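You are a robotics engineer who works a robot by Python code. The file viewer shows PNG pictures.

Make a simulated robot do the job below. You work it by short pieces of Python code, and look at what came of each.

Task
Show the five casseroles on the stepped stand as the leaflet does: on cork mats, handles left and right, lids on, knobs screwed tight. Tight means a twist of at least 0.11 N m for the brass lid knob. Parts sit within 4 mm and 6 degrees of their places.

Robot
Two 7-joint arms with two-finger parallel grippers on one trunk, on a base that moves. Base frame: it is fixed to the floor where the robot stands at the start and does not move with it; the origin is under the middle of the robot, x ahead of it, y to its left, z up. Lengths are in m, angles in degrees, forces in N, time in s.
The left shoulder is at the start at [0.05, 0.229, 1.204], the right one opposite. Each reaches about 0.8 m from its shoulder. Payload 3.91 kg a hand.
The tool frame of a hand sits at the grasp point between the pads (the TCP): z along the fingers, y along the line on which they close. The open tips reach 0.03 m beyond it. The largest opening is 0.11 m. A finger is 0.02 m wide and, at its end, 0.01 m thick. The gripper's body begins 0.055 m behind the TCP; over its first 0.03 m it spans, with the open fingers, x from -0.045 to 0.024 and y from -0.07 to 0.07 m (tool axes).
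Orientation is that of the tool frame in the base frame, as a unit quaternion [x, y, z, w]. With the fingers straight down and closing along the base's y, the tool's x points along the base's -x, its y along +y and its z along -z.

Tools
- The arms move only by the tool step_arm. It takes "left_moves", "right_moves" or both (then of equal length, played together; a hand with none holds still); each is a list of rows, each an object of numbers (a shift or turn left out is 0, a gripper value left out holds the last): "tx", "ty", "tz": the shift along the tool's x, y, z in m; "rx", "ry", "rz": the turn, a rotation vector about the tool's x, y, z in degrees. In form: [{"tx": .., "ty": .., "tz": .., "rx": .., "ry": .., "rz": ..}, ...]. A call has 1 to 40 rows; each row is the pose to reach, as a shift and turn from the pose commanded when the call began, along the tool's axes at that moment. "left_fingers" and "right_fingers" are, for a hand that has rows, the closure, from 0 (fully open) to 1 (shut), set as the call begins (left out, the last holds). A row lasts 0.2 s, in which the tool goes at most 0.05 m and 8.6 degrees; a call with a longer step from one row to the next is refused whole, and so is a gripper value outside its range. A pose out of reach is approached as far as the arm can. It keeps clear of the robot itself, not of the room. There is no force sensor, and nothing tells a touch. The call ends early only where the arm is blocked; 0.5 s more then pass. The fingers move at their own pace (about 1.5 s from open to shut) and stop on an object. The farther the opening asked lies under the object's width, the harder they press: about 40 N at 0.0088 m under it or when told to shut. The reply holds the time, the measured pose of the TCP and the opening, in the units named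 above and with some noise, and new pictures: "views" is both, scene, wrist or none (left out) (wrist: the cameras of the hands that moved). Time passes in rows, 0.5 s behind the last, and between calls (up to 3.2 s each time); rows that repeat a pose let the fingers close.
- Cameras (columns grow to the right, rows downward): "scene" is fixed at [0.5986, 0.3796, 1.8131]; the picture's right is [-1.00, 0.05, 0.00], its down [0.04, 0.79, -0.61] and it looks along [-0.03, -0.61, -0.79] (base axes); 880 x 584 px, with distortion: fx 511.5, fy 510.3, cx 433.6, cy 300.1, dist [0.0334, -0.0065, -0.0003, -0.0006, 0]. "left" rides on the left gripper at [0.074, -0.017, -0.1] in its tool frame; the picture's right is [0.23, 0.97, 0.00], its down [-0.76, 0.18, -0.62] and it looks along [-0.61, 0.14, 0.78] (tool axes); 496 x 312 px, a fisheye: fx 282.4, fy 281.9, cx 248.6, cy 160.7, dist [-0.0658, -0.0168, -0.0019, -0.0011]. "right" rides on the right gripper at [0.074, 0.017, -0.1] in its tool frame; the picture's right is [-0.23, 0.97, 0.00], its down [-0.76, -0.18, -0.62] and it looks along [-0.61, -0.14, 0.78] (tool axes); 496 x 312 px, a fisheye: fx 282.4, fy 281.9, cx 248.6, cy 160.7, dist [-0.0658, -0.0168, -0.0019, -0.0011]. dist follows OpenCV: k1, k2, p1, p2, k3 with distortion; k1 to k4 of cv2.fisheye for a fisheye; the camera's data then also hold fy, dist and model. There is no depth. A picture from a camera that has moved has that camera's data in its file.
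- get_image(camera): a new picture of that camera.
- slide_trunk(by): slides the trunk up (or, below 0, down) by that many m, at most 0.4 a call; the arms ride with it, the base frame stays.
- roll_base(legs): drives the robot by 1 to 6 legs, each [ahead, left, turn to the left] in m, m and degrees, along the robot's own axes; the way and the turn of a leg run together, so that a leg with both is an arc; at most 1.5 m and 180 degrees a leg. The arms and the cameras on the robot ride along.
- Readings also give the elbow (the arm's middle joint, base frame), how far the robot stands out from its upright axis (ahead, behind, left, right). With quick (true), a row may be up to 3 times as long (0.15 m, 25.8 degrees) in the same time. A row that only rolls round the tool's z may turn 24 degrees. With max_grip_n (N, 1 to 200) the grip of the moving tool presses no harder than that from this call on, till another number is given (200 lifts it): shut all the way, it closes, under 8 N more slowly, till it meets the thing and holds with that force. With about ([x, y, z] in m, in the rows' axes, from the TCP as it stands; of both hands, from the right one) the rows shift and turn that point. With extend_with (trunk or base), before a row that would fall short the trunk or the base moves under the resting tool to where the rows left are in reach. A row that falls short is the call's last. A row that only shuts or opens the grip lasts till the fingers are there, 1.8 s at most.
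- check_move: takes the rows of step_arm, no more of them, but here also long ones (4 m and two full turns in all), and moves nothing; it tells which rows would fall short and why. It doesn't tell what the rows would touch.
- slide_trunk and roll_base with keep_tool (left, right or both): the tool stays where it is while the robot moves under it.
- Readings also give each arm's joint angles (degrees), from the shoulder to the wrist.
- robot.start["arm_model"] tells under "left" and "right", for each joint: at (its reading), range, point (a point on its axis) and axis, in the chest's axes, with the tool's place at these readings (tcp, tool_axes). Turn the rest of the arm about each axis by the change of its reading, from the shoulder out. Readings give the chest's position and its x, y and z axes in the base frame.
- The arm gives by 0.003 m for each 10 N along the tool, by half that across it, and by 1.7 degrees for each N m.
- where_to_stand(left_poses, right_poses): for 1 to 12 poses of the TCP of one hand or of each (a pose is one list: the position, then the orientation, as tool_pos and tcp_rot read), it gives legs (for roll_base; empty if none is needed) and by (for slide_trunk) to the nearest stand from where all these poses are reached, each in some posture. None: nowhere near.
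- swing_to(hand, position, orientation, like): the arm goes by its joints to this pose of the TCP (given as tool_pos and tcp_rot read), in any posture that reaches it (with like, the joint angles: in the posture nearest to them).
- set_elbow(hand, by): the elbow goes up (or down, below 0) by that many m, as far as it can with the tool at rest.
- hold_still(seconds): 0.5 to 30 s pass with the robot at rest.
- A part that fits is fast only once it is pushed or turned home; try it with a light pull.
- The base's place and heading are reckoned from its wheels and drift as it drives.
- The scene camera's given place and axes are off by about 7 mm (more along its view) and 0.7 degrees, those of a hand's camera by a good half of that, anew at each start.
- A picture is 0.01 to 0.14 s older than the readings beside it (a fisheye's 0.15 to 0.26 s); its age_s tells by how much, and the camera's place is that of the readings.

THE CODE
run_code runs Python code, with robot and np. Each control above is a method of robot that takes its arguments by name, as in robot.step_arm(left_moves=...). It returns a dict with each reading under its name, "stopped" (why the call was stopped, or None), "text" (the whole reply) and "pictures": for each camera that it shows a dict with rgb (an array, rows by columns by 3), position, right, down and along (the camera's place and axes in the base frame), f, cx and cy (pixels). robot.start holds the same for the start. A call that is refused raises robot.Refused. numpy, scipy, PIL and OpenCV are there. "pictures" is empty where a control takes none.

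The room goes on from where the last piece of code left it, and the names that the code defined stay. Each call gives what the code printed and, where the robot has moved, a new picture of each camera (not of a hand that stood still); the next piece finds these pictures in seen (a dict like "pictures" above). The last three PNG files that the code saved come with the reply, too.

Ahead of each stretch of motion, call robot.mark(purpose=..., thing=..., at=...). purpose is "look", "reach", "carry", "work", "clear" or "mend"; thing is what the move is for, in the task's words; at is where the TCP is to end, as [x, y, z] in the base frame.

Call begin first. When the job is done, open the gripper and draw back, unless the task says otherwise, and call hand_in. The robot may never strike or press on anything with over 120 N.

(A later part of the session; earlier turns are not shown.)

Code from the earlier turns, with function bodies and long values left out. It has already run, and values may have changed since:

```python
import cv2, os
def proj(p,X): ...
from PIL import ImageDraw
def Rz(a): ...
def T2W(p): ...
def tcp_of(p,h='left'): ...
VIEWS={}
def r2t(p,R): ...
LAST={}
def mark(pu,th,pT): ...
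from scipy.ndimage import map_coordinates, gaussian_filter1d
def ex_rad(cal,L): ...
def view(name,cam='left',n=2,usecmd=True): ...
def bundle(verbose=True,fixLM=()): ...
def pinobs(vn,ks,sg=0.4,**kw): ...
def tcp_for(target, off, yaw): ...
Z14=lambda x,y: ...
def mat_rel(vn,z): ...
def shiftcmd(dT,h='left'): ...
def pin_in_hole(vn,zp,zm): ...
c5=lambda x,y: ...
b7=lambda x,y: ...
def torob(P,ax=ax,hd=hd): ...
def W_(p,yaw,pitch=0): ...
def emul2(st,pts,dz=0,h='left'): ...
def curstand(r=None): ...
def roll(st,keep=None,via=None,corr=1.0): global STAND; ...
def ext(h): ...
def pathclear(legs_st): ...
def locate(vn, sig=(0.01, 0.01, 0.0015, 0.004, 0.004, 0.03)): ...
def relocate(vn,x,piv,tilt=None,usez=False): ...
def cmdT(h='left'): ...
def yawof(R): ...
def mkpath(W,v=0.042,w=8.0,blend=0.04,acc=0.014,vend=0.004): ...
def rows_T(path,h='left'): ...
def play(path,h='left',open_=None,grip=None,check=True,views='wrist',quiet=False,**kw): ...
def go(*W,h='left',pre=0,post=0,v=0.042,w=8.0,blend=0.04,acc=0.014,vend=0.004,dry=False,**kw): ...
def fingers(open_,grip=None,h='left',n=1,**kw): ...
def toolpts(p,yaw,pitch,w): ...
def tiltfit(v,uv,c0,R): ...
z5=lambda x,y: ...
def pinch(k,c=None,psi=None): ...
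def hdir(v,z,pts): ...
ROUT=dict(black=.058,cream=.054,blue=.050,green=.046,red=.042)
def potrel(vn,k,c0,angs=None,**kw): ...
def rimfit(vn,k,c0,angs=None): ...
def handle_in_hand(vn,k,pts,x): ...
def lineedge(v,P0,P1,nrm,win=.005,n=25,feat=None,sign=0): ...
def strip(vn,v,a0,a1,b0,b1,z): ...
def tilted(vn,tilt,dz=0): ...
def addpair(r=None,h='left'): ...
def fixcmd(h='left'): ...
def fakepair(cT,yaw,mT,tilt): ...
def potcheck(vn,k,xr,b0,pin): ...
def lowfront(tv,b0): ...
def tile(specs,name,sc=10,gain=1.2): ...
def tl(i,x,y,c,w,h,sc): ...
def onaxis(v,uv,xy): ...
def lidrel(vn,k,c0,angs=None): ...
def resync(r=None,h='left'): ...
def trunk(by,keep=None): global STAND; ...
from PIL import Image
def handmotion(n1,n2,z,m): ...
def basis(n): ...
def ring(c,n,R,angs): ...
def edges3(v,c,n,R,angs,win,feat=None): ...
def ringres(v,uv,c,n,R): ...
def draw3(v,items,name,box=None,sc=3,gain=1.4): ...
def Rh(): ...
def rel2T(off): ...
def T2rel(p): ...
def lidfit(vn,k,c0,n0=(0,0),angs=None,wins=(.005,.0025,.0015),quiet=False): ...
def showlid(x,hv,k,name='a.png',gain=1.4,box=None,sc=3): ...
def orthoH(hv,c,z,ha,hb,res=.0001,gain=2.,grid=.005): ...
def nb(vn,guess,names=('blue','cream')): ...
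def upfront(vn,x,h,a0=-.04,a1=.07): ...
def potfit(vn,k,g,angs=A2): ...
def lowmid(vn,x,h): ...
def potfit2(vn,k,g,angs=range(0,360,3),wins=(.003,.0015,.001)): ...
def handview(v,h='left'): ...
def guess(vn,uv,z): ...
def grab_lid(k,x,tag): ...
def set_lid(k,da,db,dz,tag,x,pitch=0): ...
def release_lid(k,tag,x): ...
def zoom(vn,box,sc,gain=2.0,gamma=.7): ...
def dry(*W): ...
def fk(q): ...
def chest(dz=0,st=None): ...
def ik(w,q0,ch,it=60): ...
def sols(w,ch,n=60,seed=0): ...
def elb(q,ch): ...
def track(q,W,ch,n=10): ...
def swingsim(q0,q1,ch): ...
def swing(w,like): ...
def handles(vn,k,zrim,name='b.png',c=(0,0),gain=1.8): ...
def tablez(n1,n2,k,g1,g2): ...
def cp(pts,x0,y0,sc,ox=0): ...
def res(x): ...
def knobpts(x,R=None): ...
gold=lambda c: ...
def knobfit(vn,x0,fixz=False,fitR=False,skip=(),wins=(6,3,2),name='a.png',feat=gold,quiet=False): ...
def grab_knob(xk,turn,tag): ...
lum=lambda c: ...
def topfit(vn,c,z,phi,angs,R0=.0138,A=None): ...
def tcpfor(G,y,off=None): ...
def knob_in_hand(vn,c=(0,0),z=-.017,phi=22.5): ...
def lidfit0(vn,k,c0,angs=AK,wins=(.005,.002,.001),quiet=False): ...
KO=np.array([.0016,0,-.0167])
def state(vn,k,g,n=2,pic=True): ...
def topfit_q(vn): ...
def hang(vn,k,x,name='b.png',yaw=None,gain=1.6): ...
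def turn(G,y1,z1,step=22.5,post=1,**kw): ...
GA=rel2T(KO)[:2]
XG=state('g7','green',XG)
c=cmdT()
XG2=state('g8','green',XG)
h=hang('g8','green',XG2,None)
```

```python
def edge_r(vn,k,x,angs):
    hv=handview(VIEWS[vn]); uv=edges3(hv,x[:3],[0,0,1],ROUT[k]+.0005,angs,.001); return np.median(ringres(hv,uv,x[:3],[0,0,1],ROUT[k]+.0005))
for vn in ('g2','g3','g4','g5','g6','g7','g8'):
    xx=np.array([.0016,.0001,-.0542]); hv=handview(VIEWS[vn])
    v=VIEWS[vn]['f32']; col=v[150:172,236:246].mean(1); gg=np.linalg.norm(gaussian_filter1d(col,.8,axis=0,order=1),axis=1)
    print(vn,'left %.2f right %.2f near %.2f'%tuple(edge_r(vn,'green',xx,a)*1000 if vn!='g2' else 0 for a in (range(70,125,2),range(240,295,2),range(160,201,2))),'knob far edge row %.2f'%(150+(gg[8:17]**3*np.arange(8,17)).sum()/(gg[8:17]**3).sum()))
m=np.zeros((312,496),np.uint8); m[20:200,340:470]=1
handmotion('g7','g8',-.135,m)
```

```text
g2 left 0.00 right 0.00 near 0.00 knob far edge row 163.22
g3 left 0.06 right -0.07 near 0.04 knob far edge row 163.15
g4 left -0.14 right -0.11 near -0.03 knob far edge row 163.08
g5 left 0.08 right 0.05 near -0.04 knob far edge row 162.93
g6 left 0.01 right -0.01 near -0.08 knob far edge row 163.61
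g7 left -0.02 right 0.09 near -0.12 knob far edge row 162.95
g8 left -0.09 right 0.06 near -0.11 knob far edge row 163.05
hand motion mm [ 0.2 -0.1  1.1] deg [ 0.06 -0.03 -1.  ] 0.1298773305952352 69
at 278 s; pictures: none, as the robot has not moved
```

```python
def rimspec(vn,k,x,a0=66,a1=296):
    hv=handview(VIEWS[vn]); R=ROUT[k]+.0005; A=np.arange(a0,a1,.5); out=[]
    for a in A:
        uv=edges3(hv,x[:3],[0,0,1],R,[a],.0008)
        out.append(ringres(hv,uv,x[:3],[0,0,1],R)[0] if len(uv) else np.nan)
    out=np.array(out); ok=np.isfinite(out); out=np.interp(A,A[ok],out[ok]); out-=gaussian_filter1d(out,24); out=np.clip(out,-.0002,.0002)
    Ns=np.arange(16,100); F=np.array([(out*np.exp(-1j*n*np.radians(A))).mean()*2 for n in Ns]); return Ns,F,A,out
S={}
for vn in ('g3','g4','g5','g6','g7','g8'):
    Ns,F,A,out=rimspec(vn,'green',np.array([.0016,.0001,-.0542])); S[vn]=F; i=np.argsort(-abs(F))[:4]; print(vn,[(int(Ns[j]),round(abs(F[j])*1e6),round(np.degrees(np.angle(F[j])))) for j in i])
P=np.mean([abs(F)**2 for F in S.values()],0); i=np.argsort(-P)[:6]; print([(int(Ns[j]),round(np.sqrt(P[j])*1e6)) for j in i])
for vn,k,g in (('lk4','black',[-.0014,.0024,-.0473]),('lk1','black',[-.0006,-.0012,-.0415]),('lk11','black',[-.0004,0,-.0413]),('lc2','cream',[.0007,.0002,-.0423]),('lg6','green',[.0005,.0001,-.0412])):
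    Ns,F,A,out=rimspec(vn,k,np.array(g),50,316); i=np.argsort(-abs(F))[:4]; print(vn,[(int(Ns[j]),round(abs(F[j])*1e6),round(np.degrees(np.angle(F[j])))) for j in i])
def hpz(vn):
    im=VIEWS[vn]['f32'][20:175,160:330].mean(-1).astype(np.float32); im=cv2.GaussianBlur(im,(0,0),.8)-cv2.GaussianBlur(im,(0,0),5); return cv2.resize(np.clip(128+im*20,0,255).astype(np.uint8),None,fx=3,fy=3,interpolation=cv2.INTER_CUBIC)
Image.fromarray(np.vstack([np.hstack([hpz(v) for v in ('g3','g4','g5')]),np.hstack([hpz(v) for v in ('g6','g7','g8')])])).save('a.png')
```

```text
g3 [(48, 32, -84), (47, 29, 108), (18, 28, -35), (21, 26, 118)]
g4 [(48, 44, -66), (30, 42, -10), (49, 36, 107), (18, 31, -65)]
g5 [(28, 37, -17), (18, 37, -56), (29, 31, -121), (27, 31, 111)]
g6 [(19, 58, -161), (23, 44, -87), (29, 43, -124), (30, 40, 94)]
g7 [(40, 38, -65), (22, 35, 49), (41, 31, 125), (17, 31, 108)]
g8 [(21, 34, -156), (48, 31, 108), (17, 26, 110), (24, 26, 153)]
[(48, 34), (19, 29), (30, 29), (18, 28), (23, 26), (22, 26)]
lk4 [(18, 52, -5), (48, 45, 121), (25, 30, -8), (49, 26, -117)]
lk1 [(48, 58, 89), (50, 38, -126), (39, 26, 98), (22, 26, 176)]
lk11 [(50, 36, -78), (43, 35, 14), (41, 33, -170), (22, 33, 41)]
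lc2 [(47, 36, -26), (37, 35, 169), (41, 32, -21), (48, 29, 126)]
lg6 [(28, 47, -15), (25, 45, 19), (22, 33, 60), (23, 32, -113)]
at 278 s; pictures: a.png
```

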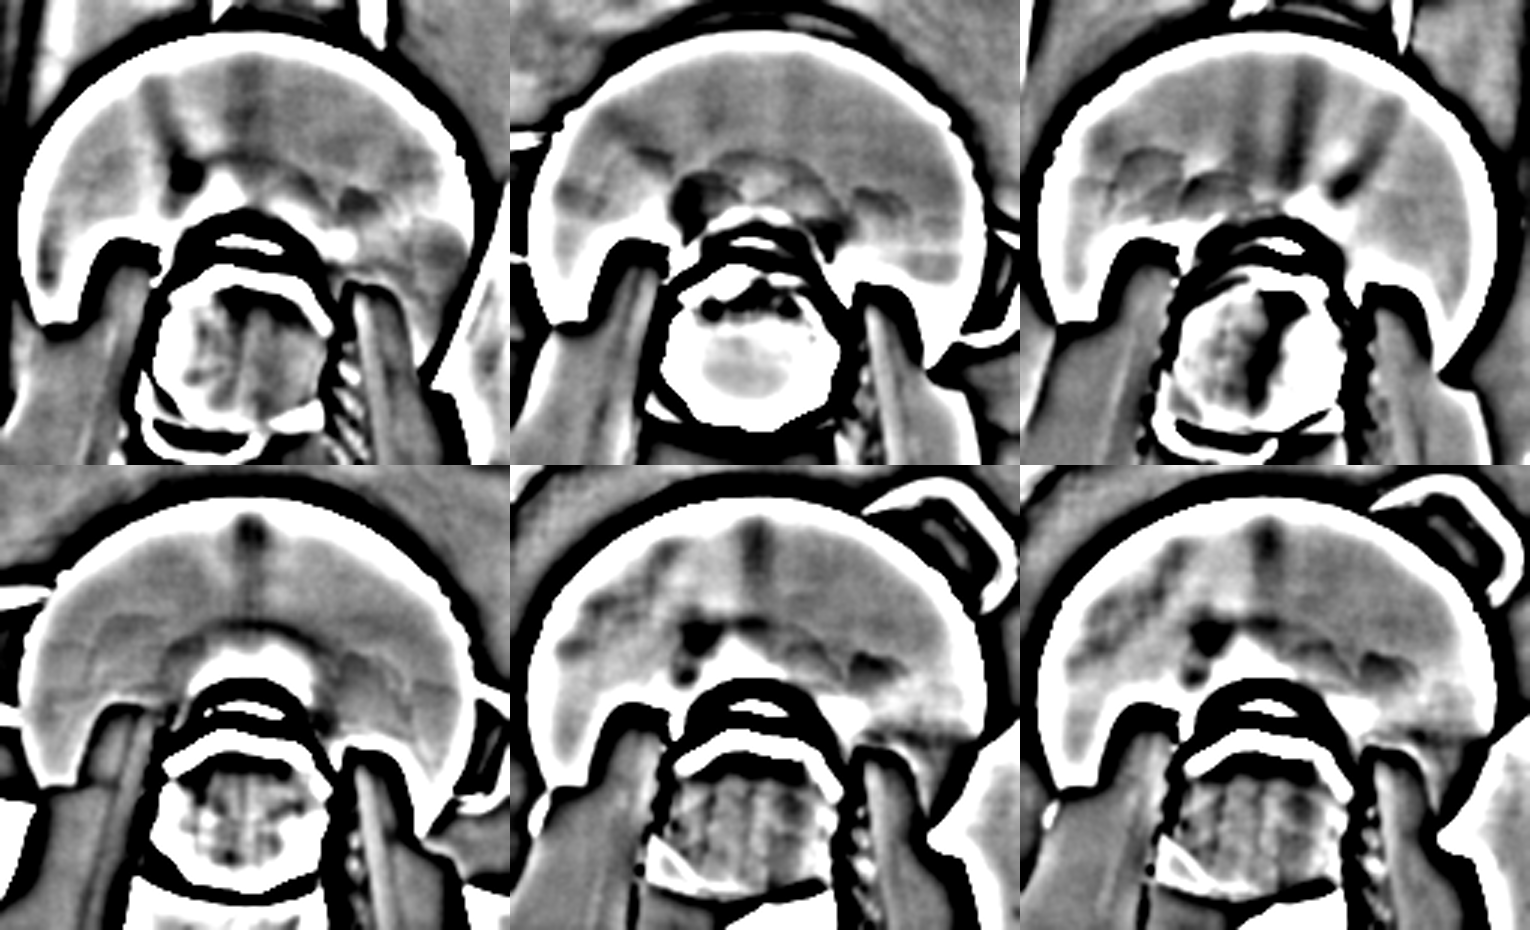

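```python
import inspect
x=state('g9','green',XG,n=4)
print(cmdT(), LAST['r'].keys())
hang('g9','green',x)
r=robot.get_image(camera='scene'); print(r['text'][:1500])
Image.fromarray(r['pictures']['scene']['rgb']).save('c.png')
```

```text
g9 yaw -236 lid [  1.7   0.1 -54.2] knob [  1.8  -0.1 -16.2] phi 22.5 | knob top above lid edge 38.0
[   0.8053   -0.3995    0.9396 -236.    ] dict_keys(['stopped', 'text', 't', 'left_tool_pos', 'left_tcp_rot', 'left_gripper_width', 'left_joint angles', 'left_elbow', 'right_tool_pos', 'right_tcp_rot', 'right_gripper_width', 'right_joint angles', 'right_elbow', "left joints allow a turn about the tool's z of", 'trunk travel left (down, up)', 'robot x, y, heading', 'stands out', 'chest position', 'chest axes', 'pictures'])
   handles (deg, quality) [(1.1, 0.32), (0.1, 0.78)]
taken
at 278 s; pictures: a.png, b.png, c.png
```

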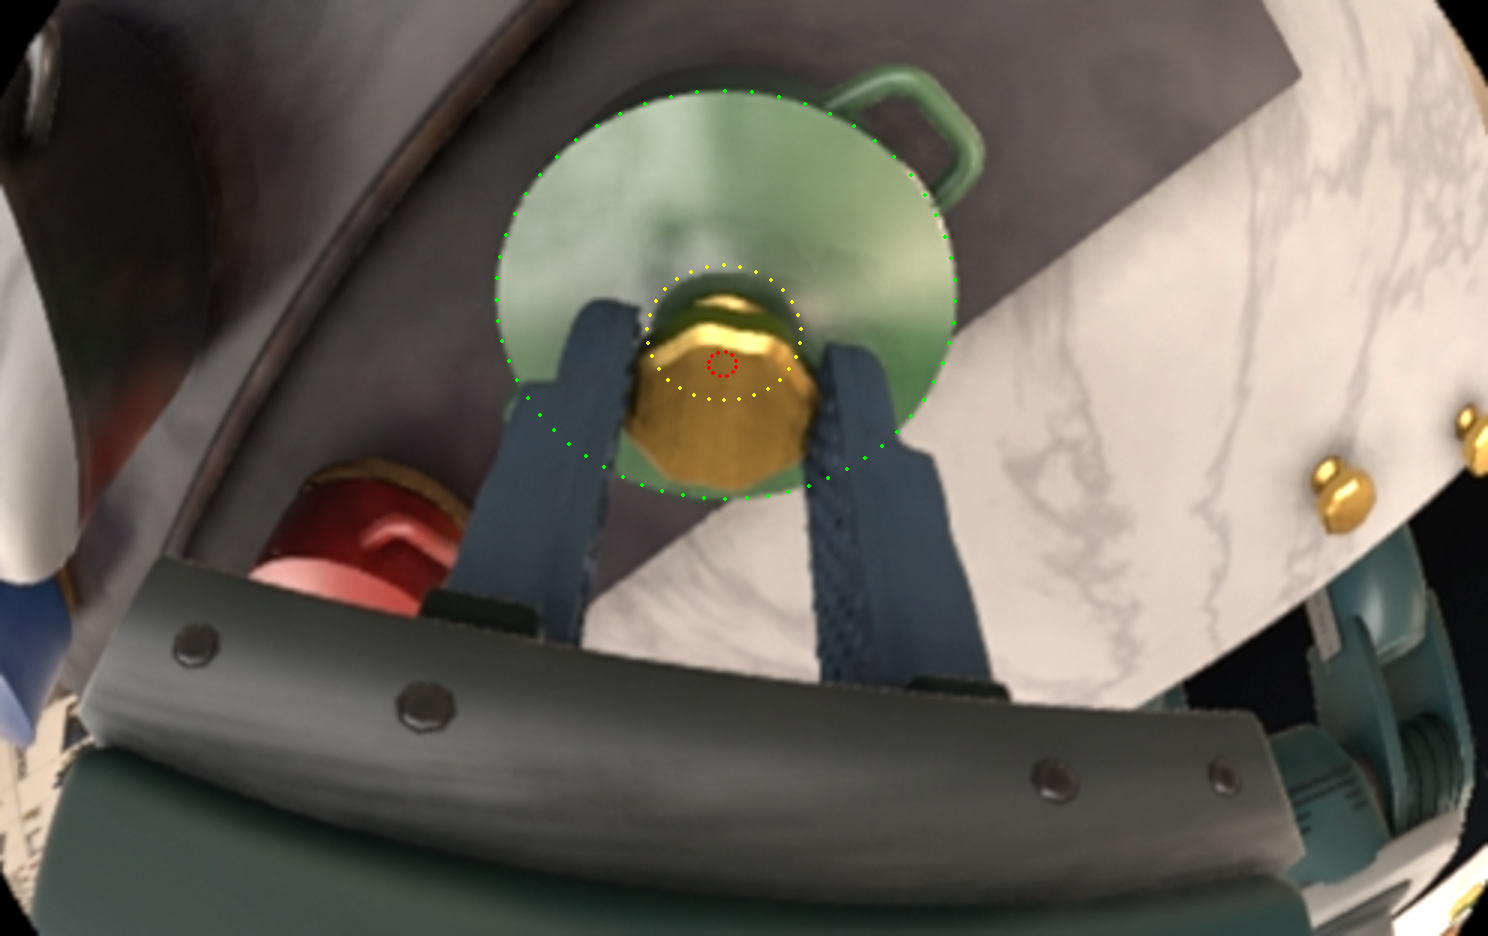

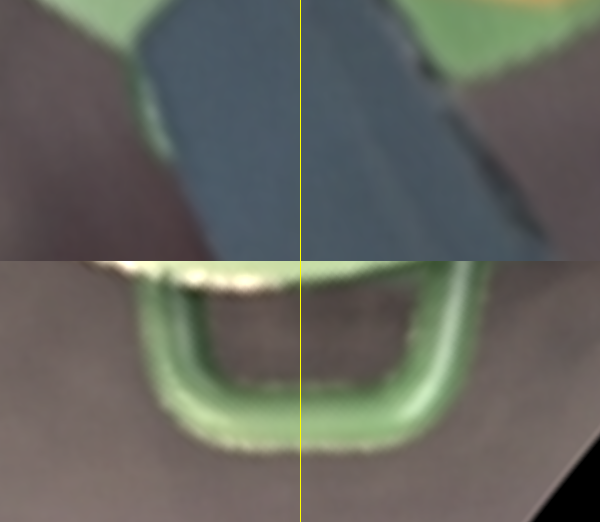

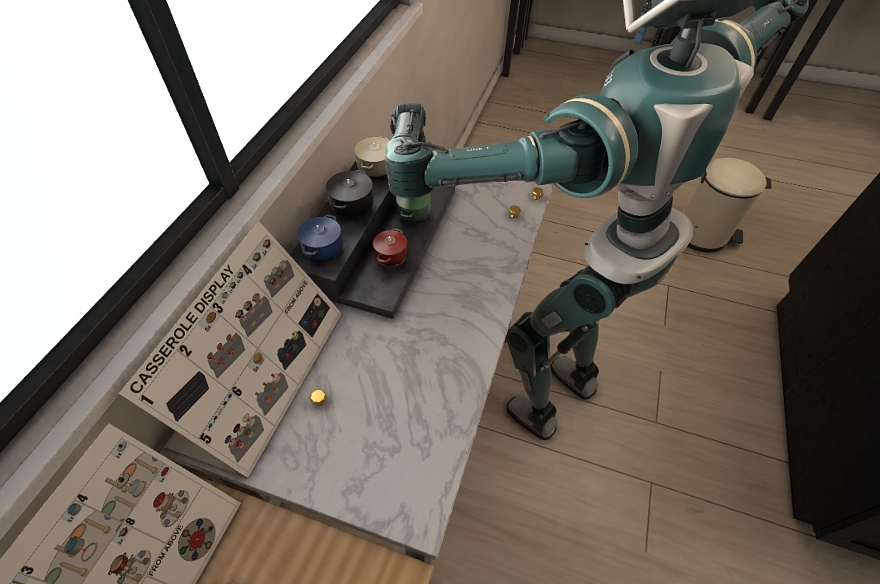

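```python
c=cmdT()
mark('work','brass lid knob on the green lid',np.r_[GA,0.9368])
play(np.array([np.r_[c[:2],0.9380,c[3],0],np.r_[c[:2],0.9366,c[3],0]]))
c=cmdT()
n=14
pth=[np.r_[c,0]]*2+[np.r_[c[:2]+(np.array(GA)-c[:2])*min(1,i/3),c[2],c[3]+315*i/n,0] for i in range(1,n+1)]
play(np.array(pth),open_=0.046)
```

```text
t 278.1 stop None | meas [ 0.8047 -0.3993  0.9365] yaw 124.15 tilt [-0.06 -0.22] | cmd [   0.8053   -0.3995    0.9366 -236.    ] | d(mm) [-0.6  0.2 -0.1] | w 0.0306 
   q [83.2, 55.0, -100.1, 97.9, 83.8, -75.0, -163.2] elbow [ 0.6992 -0.1301  1.2056] chest z 1.2323
t 282.0 stop None | meas [ 0.8038 -0.3972  0.9356] yaw 79.22 tilt [-0.16 -0.02] | cmd [ 0.8044 -0.3982  0.9366 79.    ] | d(mm) [-0.6  0.9 -1. ] | w 0.0458 
   q [76.2, 55.7, -90.6, 98.2, 80.7, -79.4, 151.3] elbow [ 0.6958 -0.1232  1.1866] chest z 1.231
at 282 s; pictures: scene, left
```

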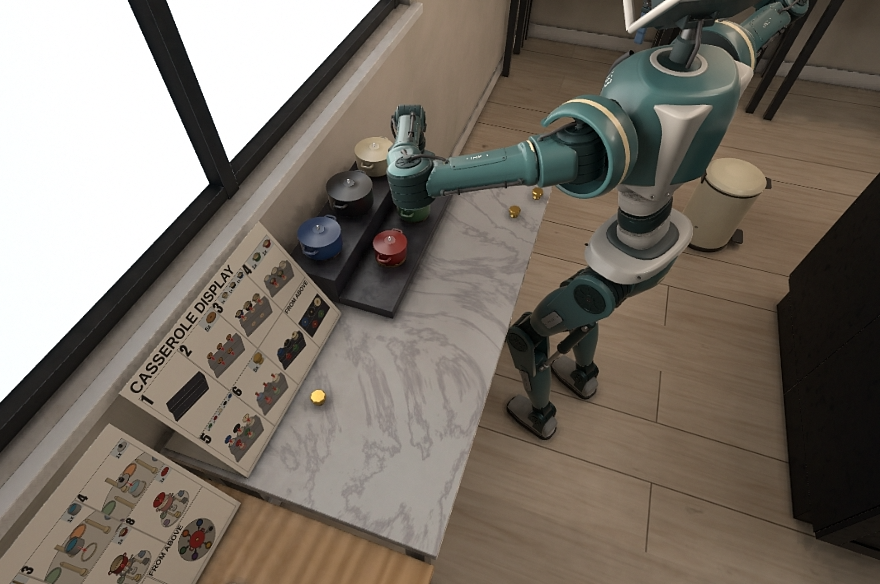

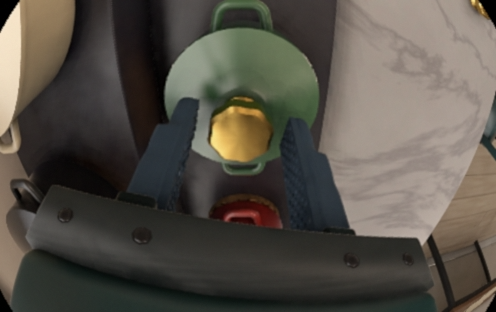

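```python
x=state('g10','green',[0,0,-.0542],n=4)
hang('g10','green',x)
Ns,F,A,o=rimspec('g10','green',x); i=list(Ns).index(48); print(abs(F[i])*1e6,np.degrees(np.angle(F[i])),Ns[np.argmax(abs(F))])
for vn in ['g8','g9']:
    xx,_=lidfit0(vn,'green',XG,quiet=True); Ns,F,A,o=rimspec(vn,'green',xx); print(vn,abs(F[i])*1e6,np.degrees(np.angle(F[i])),Ns[np.argmax(abs(F))])
print(LAST['r']['left_joint angles'])
```

```text
g10 yaw 79 lid [ -0.1  -0.4 -52.5] knob [ -0.   -0.4 -16.1] phi 23.7 | knob top above lid edge 36.4
   handles (deg, quality) [(1.7, 0.6), (0.2, 0.6)]
16.217379811583008 34.835265302745604 23
g8 30.71133037298271 110.68105344972754 21
g9 29.001985145777443 107.37366966345927 21
[76.2, 55.7, -90.6, 98.2, 80.7, -79.4, 151.3]
at 282 s; pictures: a.png, b.png
```

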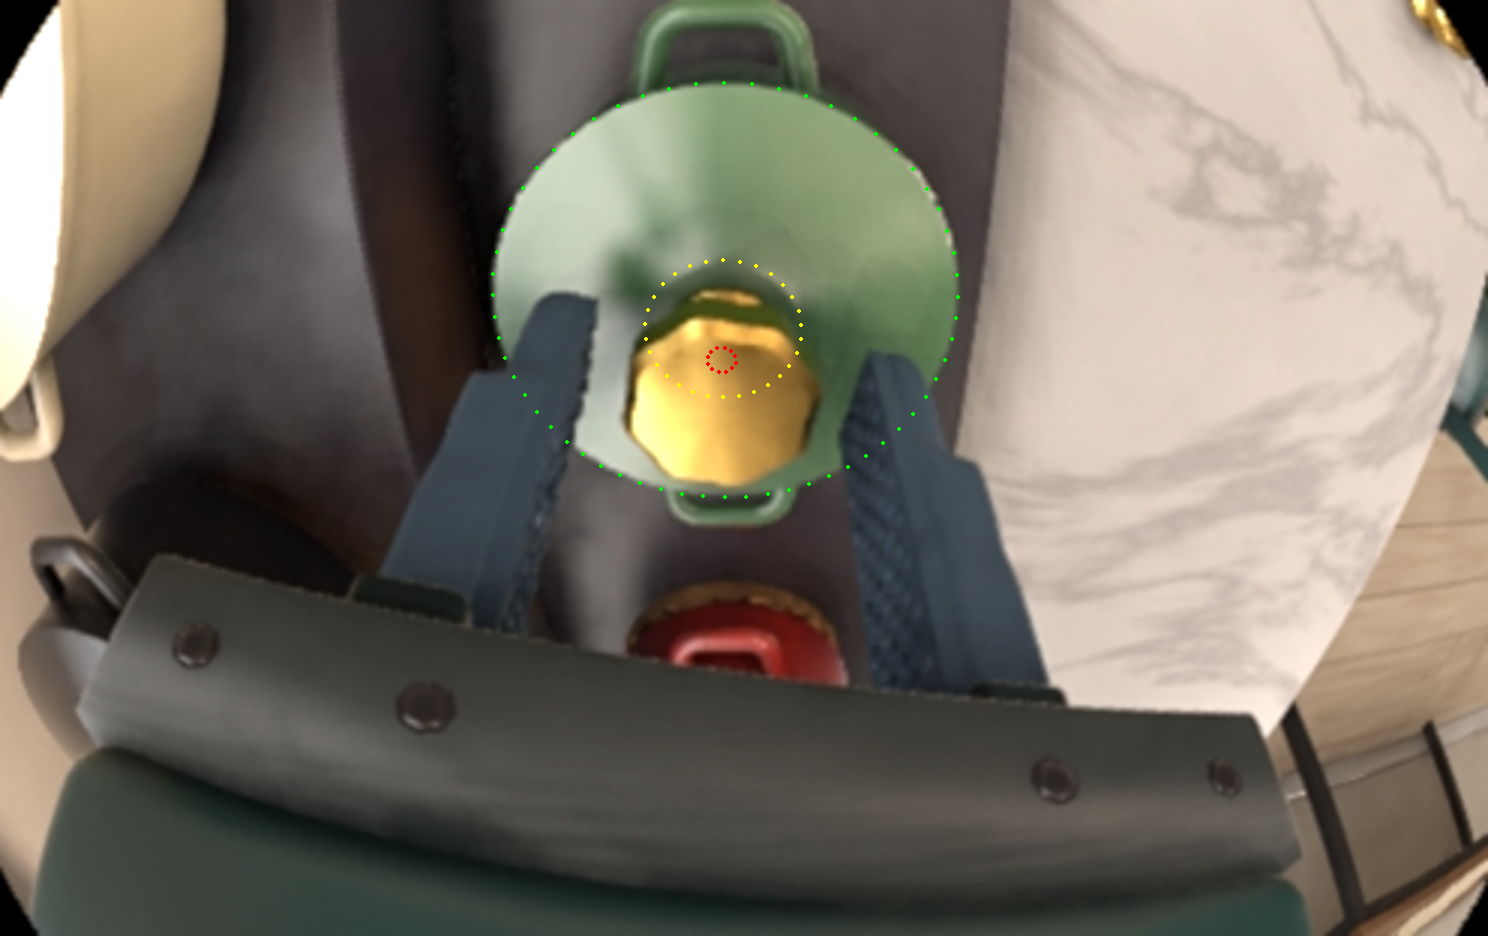

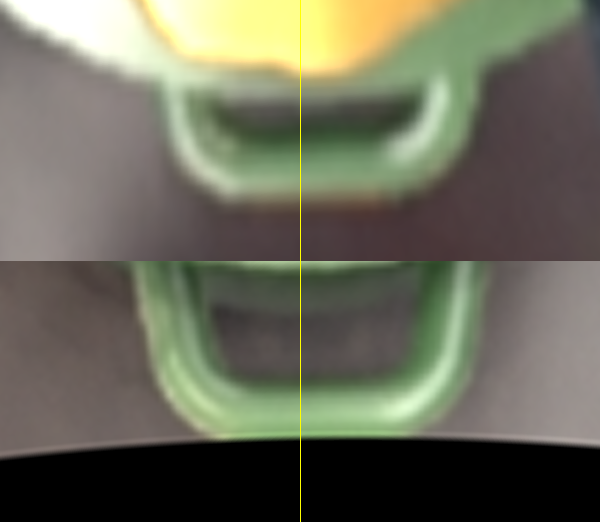

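```python
import time
t0=time.time(); r=robot.get_image(camera='left'); print(time.time()-t0, r.keys(), r['text'])
def rd(n=20,h='left'):
    o=[]
    for i in range(n):
        r=robot.get_image(camera=h); p,R=r2t(*tcp_of(r['pictures'][h],h)); o.append(np.r_[p,np.degrees(np.arctan2(-R[0,1],R[1,1]))])
    o=np.array(o); c=cmdT(h); o[:,3]=(o[:,3]-c[3]+180)%360-180+c[3]; d=(o-c)*[1000,1000,1000,1]
    print('   rd: d(mm,deg)',np.round(d.mean(0),2),'sd',np.round(d.std(0),2)); return d
d=rd(20); print(np.round(d,2)[:8]); print(time.time()-t0)
```

```text
0.484865665435791 dict_keys(['stopped', 'text', 'taken', 'pictures']) taken
   rd: d(mm,deg) [ 0.7   1.79 -0.3   0.21] sd [0. 0. 0. 0.]
[[ 0.7   1.79 -0.3   0.21]
 [ 0.7   1.79 -0.3   0.21]
 [ 0.7   1.79 -0.3   0.21]
 [ 0.7   1.79 -0.3   0.21]
 [ 0.7   1.79 -0.3   0.21]
 [ 0.7   1.79 -0.3   0.21]
 [ 0.7   1.79 -0.3   0.21]
 [ 0.7   1.79 -0.3   0.21]]
8.41789698600769
at 282 s; pictures: none, as the robot has not moved
```

```python
print([k for k in VIEWS if k.startswith('g') and len(k)<=3])
for vn in ['g1','g2','g3','g4','g5','g6','g7','g8','g9','g10']:
    if vn not in VIEWS: continue
    try:
        x,hv=lidfit0(vn,'green',[.001,0,-.054],quiet=True,wins=(.006,.004,.002,.001)); xb=topfit_q(vn)
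        p,R=r2t(*VIEWS[vn]['read'])
        print(vn,'yaw %.1f z %.4f'%(np.degrees(np.arctan2(-R[0,1],R[1,1])),p[2]),'lid',np.round(x[:3]*1000,1),'knob',np.round(xb[:3]*1000,1),'%.1f'%((xb[2]-x[2])*1000))
    except Exception as e: print(vn,e)
ims=[]
for vn in ['g3','g4','g9','g10']:
    im=VIEWS[vn]['f32'][70:170,190:290]; ims.append(cv2.resize(np.clip(im*1.3,0,255).astype(np.uint8),None,fx=4,fy=4,interpolation=cv2.INTER_CUBIC))
Image.fromarray(np.hstack(ims)).save('a.png')
```

```text
['gr1', 'gr2', 'gr3', 'gr4', 'g1', 'g2', 'g3', 'g4', 'g5', 'g6', 'g7', 'g8', 'g9', 'g10']
g1 yaw 89.9 z 0.9506 lid [  2.3   0.9 -68.9] knob [ -1.1   0.  -13.2] 55.8
g2 yaw 89.8 z 0.9403 lid [  1.9   0.5 -56.6] knob [  1.6   0.  -16.8] 39.7
g3 yaw 89.9 z 0.9381 lid [  1.5   0.2 -54.2] knob [  1.5  -0.  -16.7] 37.5
g4 yaw -0.0 z 0.9384 lid [  1.7   0.1 -54.6] knob [  1.1  -0.1 -16.1] 38.4
g5 yaw -90.3 z 0.9375 lid [  1.6   0.2 -54.1] knob [  1.6  -0.  -16.8] 37.4
g6 yaw 179.9 z 0.9376 lid [  1.6   0.1 -54.3] knob [  1.4  -0.  -16.5] 37.7
g7 yaw 124.0 z 0.9363 lid [  1.7   0.1 -54.1] knob [  2.   -0.  -16.4] 37.7
g8 yaw 124.1 z 0.9394 lid [  1.7   0.1 -54.2] knob [  1.9  -0.  -16.3] 37.9
g9 yaw 124.1 z 0.9394 lid [  1.7   0.1 -54.2] knob [  1.8  -0.1 -16.2] 38.0
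g10 yaw 79.2 z 0.9363 lid [ -0.1  -0.4 -52.5] knob [ -0.   -0.4 -16.1] 36.4
at 282 s; pictures: a.png
```

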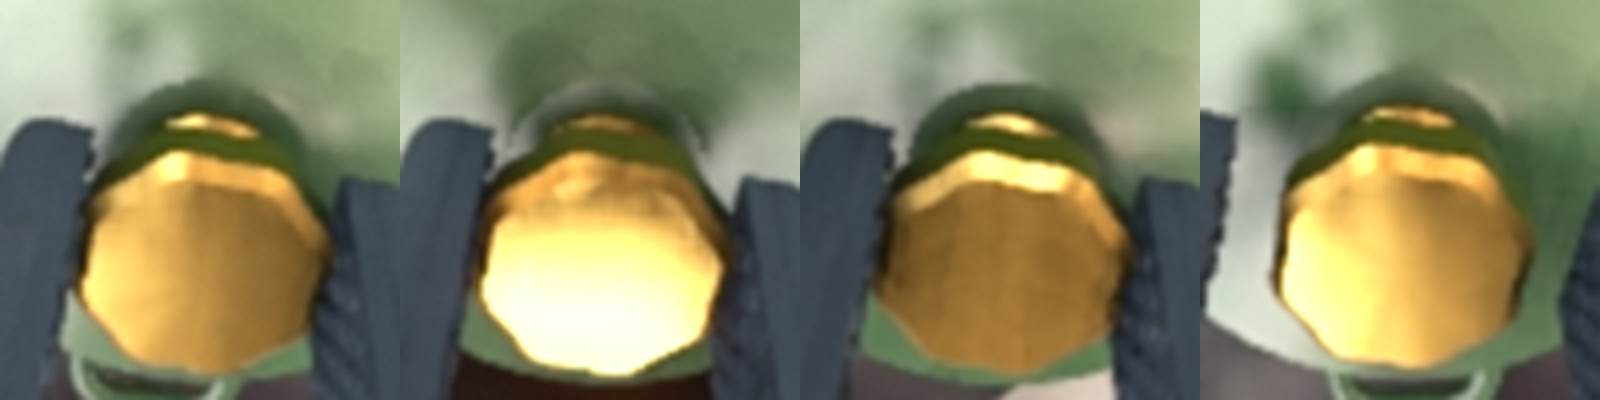

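```python
KO=np.array([0,0,-.0165]); GA=np.array([0.8044,-0.3982])
mark('work','brass lid knob on the green lid',np.r_[GA,0.934])
fingers(0.0,200)
x=state('g11','green',[0,0,-.0525],n=3,pic=False)
turn(GA,-11,0.9340,post=2)
```

```text
t 282.8 stop None | meas [ 0.804  -0.3976  0.9356] yaw 79.22 tilt [-0.25  0.05] | cmd [ 0.8044 -0.3982  0.9366 79.    ] | d(mm) [-0.3  0.6 -1. ] | w 0.0307 
   q [76.2, 55.6, -90.6, 98.1, 80.7, -79.4, 151.1] elbow [ 0.6958 -0.1232  1.1866] chest z 1.231
g11 yaw 79 lid [ -0.   -0.2 -53.1] knob [ -0.2   0.  -15.9] phi 22.3 | knob top above lid edge 37.2
t 284.1 stop None | meas [ 0.8063 -0.3992  0.9354] yaw -11.06 tilt [0.22 0.14] | cmd [  0.8044  -0.3982   0.934  -11.    ] | d(mm) [ 1.9 -1.   1.4] | w 0.0307 
   q [78.2, 55.5, -93.5, 98.1, 81.2, -78.0, 61.3] elbow [ 0.7002 -0.1247  1.1893] chest z 1.2315
at 284 s; pictures: scene, left
```

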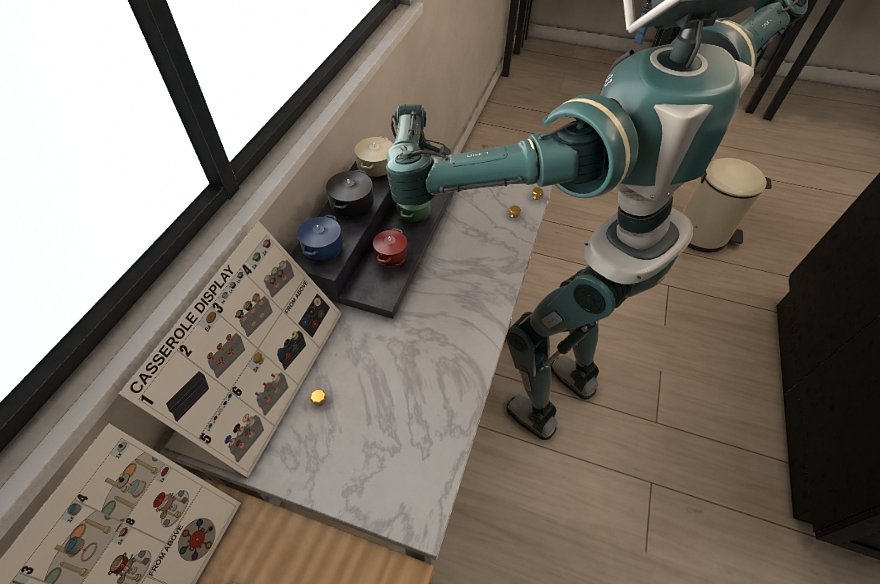

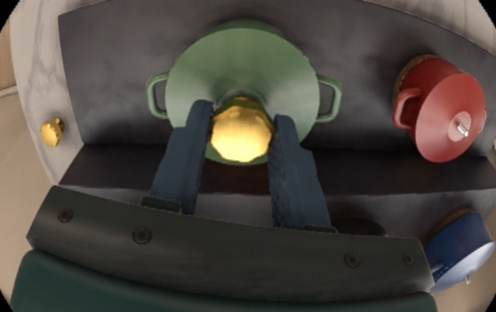

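```python
x=state('g12','green',[0,0,-.0525],n=4)
hang('g12','green',x)
def ph(vn,k,x0):
    xx,_=lidfit0(vn,k,x0,quiet=True); Ns,F,A,o=rimspec(vn,k,xx); i=list(Ns).index(48); print(vn,'48-gon amp %.0f phase %.0f'%(abs(F[i])*1e6,np.degrees(np.angle(F[i]))))
ph('g11','green',x);ph('g12','green',x); rd(1)
```

```text
g12 yaw -11 lid [  0.1  -0.1 -53. ] knob [ -0.3  -0.  -15.6] phi 22.4 | knob top above lid edge 37.3
   handles (deg, quality) [(-1.9, 0.58), (1.0, 0.57)]
g11 48-gon amp 11 phase 109
g12 48-gon amp 42 phase 111
   rd: d(mm,deg) [ 2.08 -1.24  2.71 -0.15] sd [0. 0. 0. 0.]
at 284 s; pictures: a.png, b.png
```

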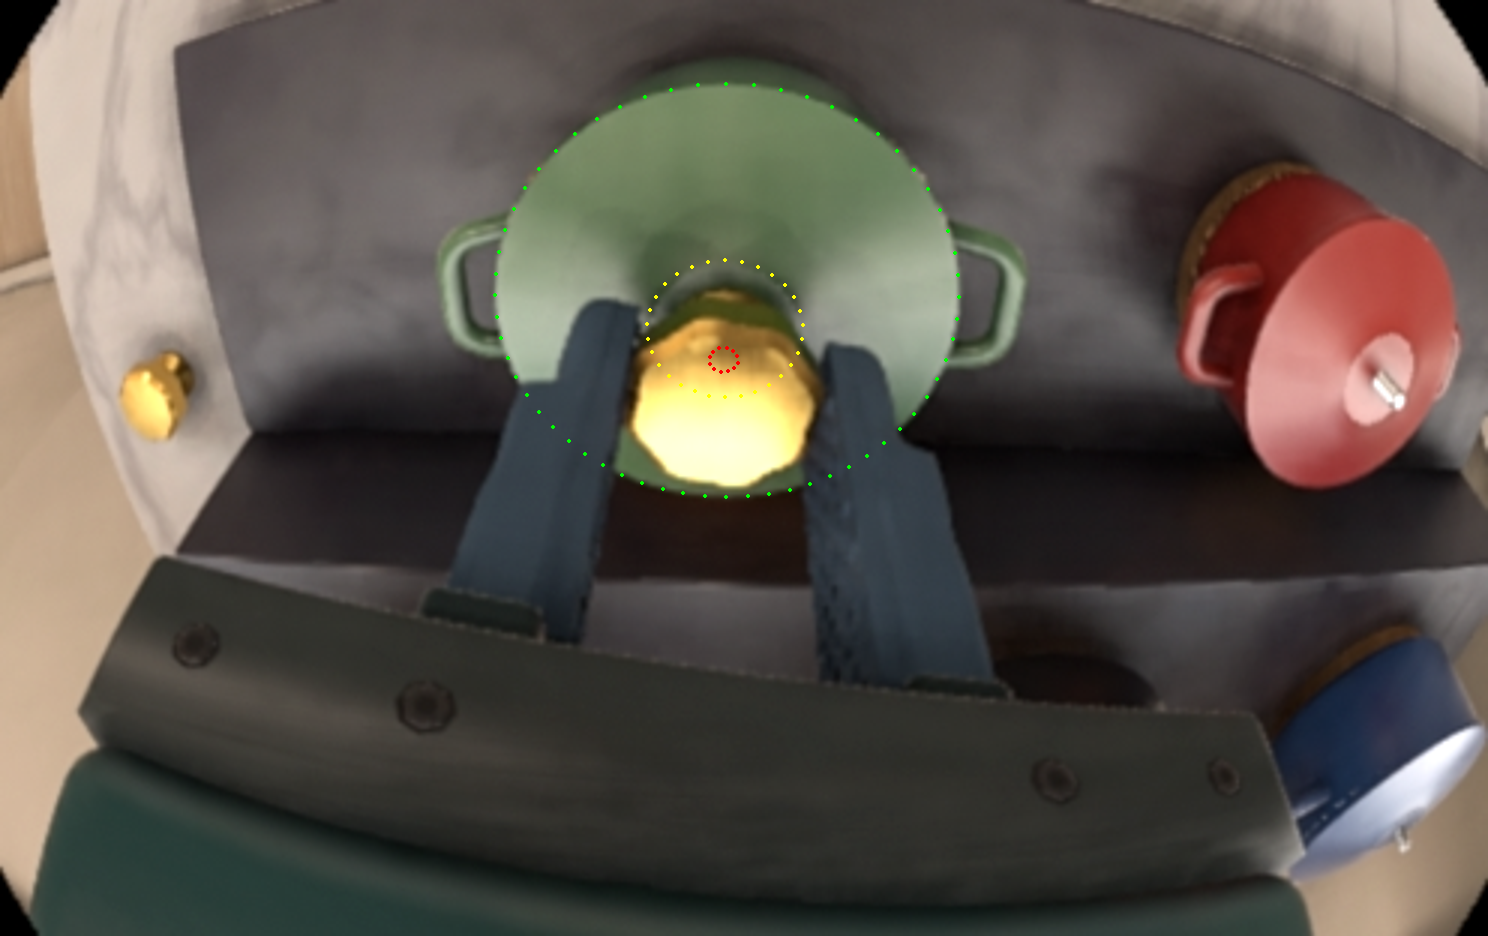

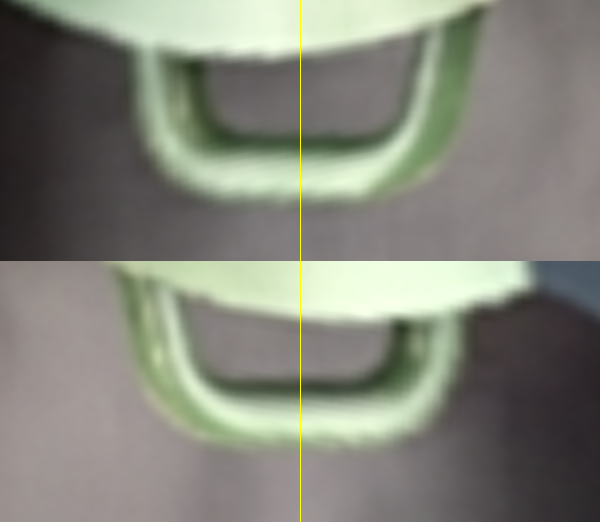

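```python
view('g12',n=8)
turn(GA,-11-93.75,0.9335,post=2)
```

```text
t 285.6 stop None | meas [ 0.8042 -0.3984  0.9358] yaw -104.88 tilt [0.16 0.01] | cmd [   0.8044   -0.3982    0.9335 -104.75  ] | d(mm) [-0.2 -0.2  2.3] | w 0.0307 
   q [79.7, 55.5, -95.6, 98.3, 81.9, -76.8, -32.2] elbow [ 0.6982 -0.1268  1.1954] chest z 1.2319
at 286 s; pictures: scene, left
```

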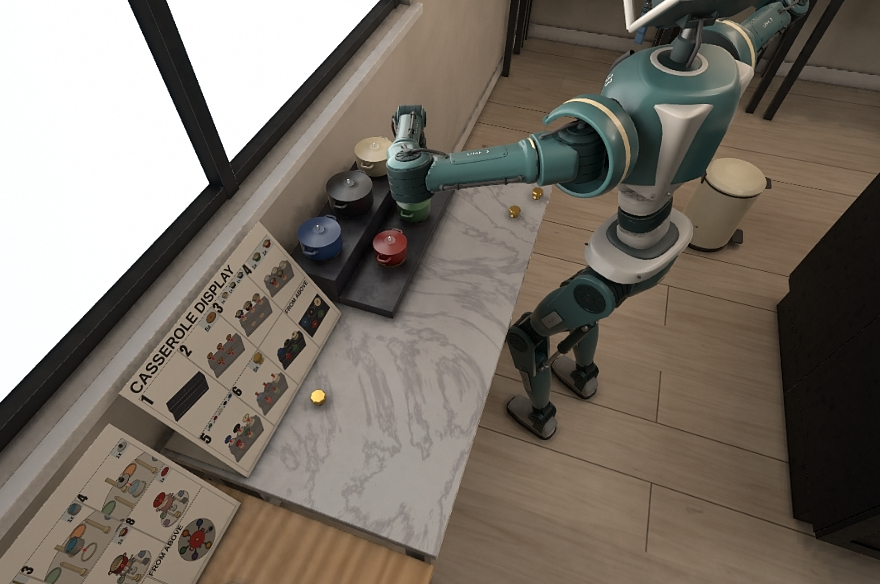

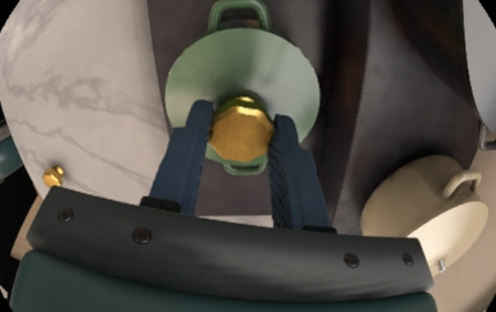

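```python
x=state('g13','green',[0,0,-.0525],n=8)
hang('g13','green',x)
for vn in ['g3','g4','g5','g6','g7','g8','g9','g10','g11','g12','g13']: ph(vn,'green',[0.001,0,-.0535])
rd(1)
```

```text
g13 yaw -105 lid [ -0.1  -0.1 -52.5] knob [  0.4   0.1 -16.3] phi 23.1 | knob top above lid edge 36.2
   handles (deg, quality) [(0.5, 0.57), (-0.8, 0.69)]
g3 48-gon amp 34 phase -104
g4 48-gon amp 45 phase -65
g5 48-gon amp 27 phase -39
g6 48-gon amp 35 phase -43
g7 48-gon amp 30 phase 168
g8 48-gon amp 31 phase 111
g9 48-gon amp 29 phase 107
g10 48-gon amp 16 phase 35
g11 48-gon amp 11 phase 109
g12 48-gon amp 44 phase 113
g13 48-gon amp 36 phase 25
   rd: d(mm,deg) [ 0.25 -1.17  2.56 -0.15] sd [0. 0. 0. 0.]
at 286 s; pictures: a.png, b.png
```

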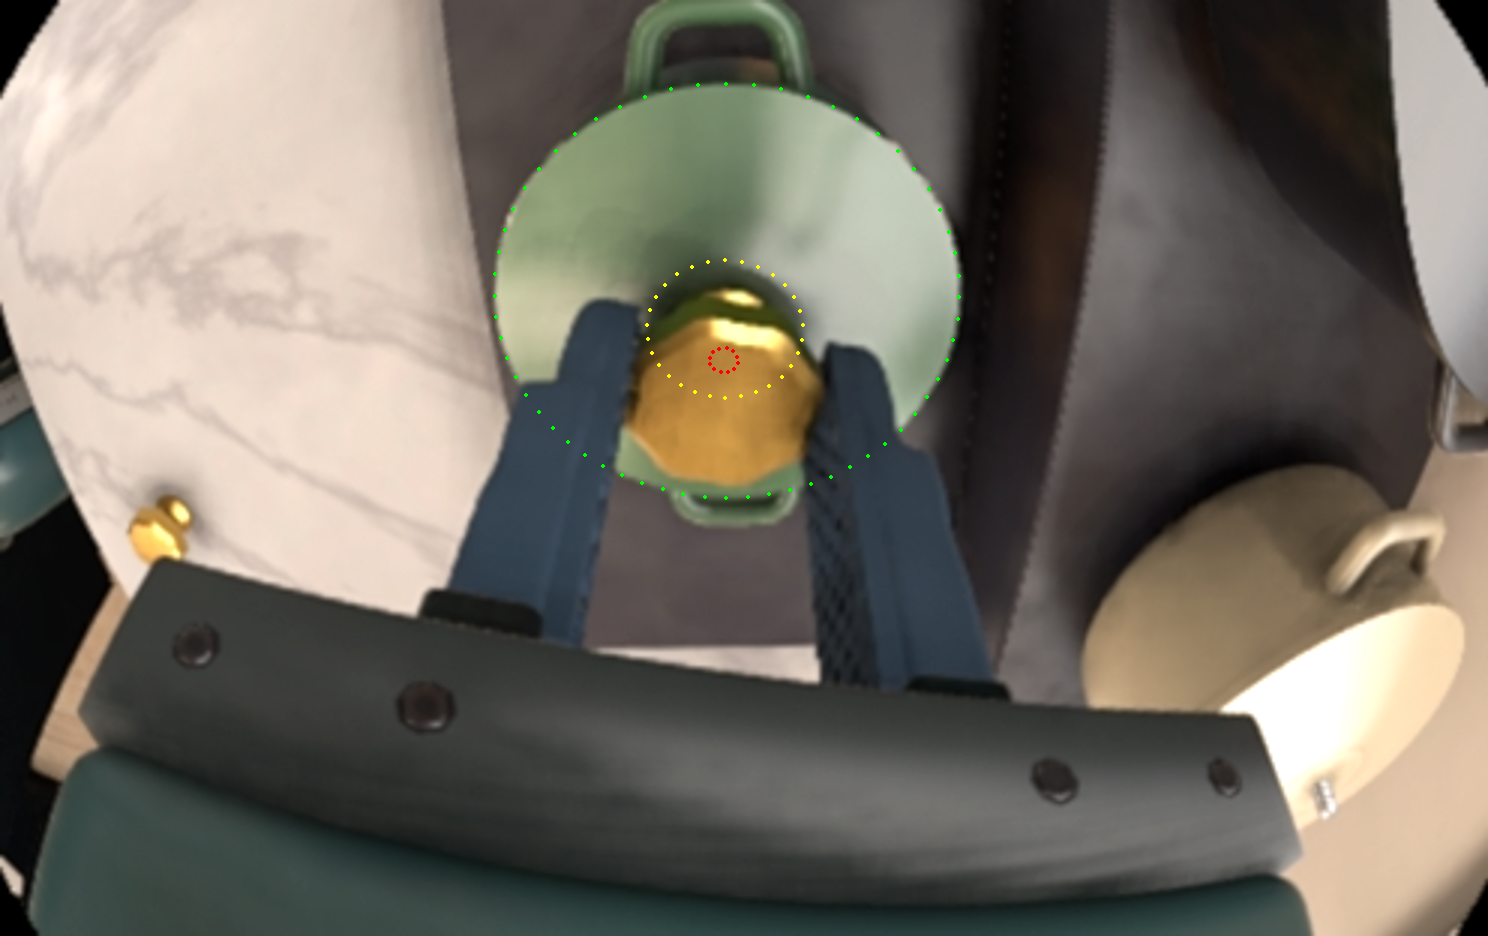

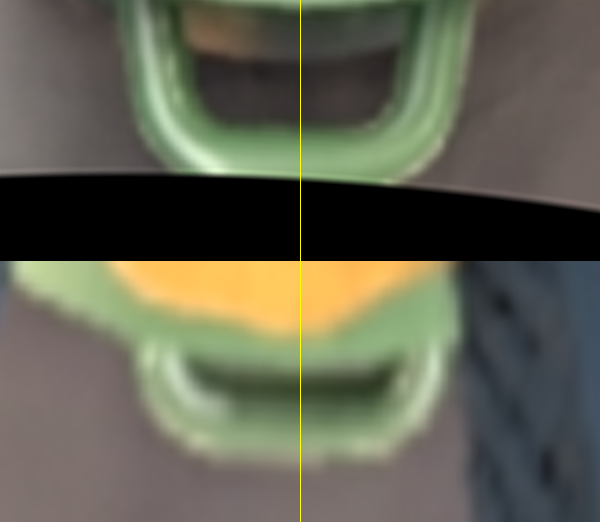

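```python
turn(GA,-236,0.9325,post=2)
```

```text
t 287.5 stop None | meas [ 0.8049 -0.3971  0.9358] yaw 123.58 tilt [-0.14 -0.08] | cmd [   0.8044   -0.3982    0.9325 -236.    ] | d(mm) [0.5 1.1 3.3] | w 0.0307 
   q [82.9, 55.2, -100.1, 97.9, 83.9, -74.9, -163.8] elbow [ 0.6994 -0.1265  1.2053] chest z 1.2327
at 287 s; pictures: scene, left
```

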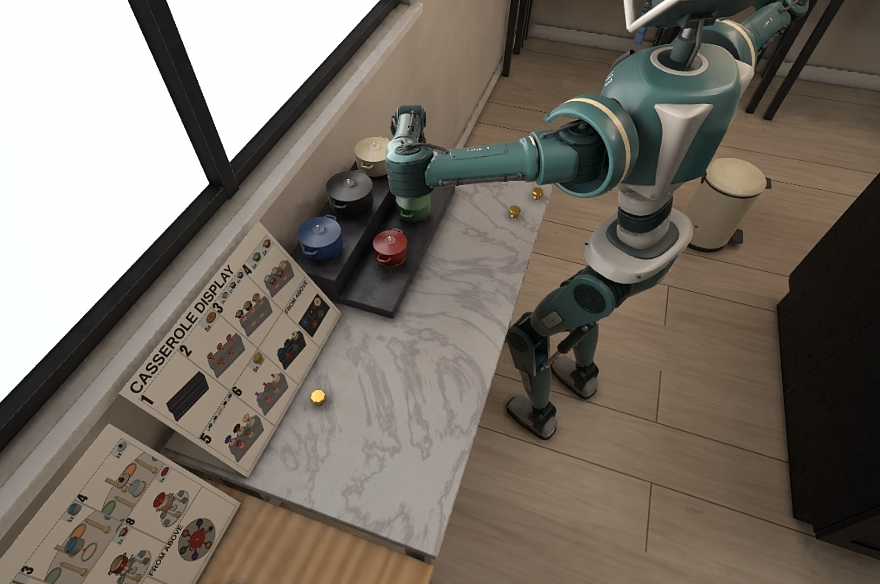

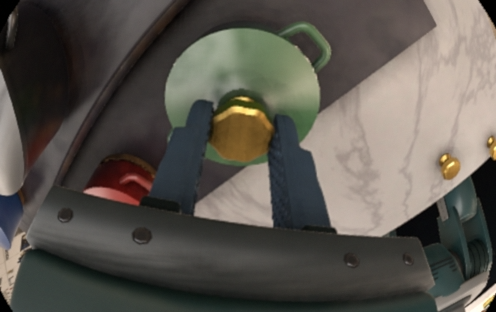

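```python
x=state('g14','green',[0,0,-.0525],n=8)
hang('g14','green',x)
for vn in ['g13','g14']: ph(vn,'green',[0.001,0,-.0535])
rd(1)
ims=[]
for vn in ['g9','g14']:
    im=VIEWS[vn]['f32'][70:170,190:290]; ims.append(cv2.resize(np.clip(im*1.3,0,255).astype(np.uint8),None,fx=7,fy=7,interpolation=cv2.INTER_CUBIC))
Image.fromarray(np.hstack(ims)).save('c.png')
```

```text
g14 yaw -236 lid [ -0.   -0.1 -52.5] knob [  0.5   0.1 -15.9] phi 22.5 | knob top above lid edge 36.6
   handles (deg, quality) [(1.8, 0.33), (-1.8, 0.73)]
g13 48-gon amp 36 phase 25
g14 48-gon amp 7 phase -135
   rd: d(mm,deg) [-0.67  0.34  3.89 -0.23] sd [0. 0. 0. 0.]
at 287 s; pictures: a.png, b.png, c.png
```

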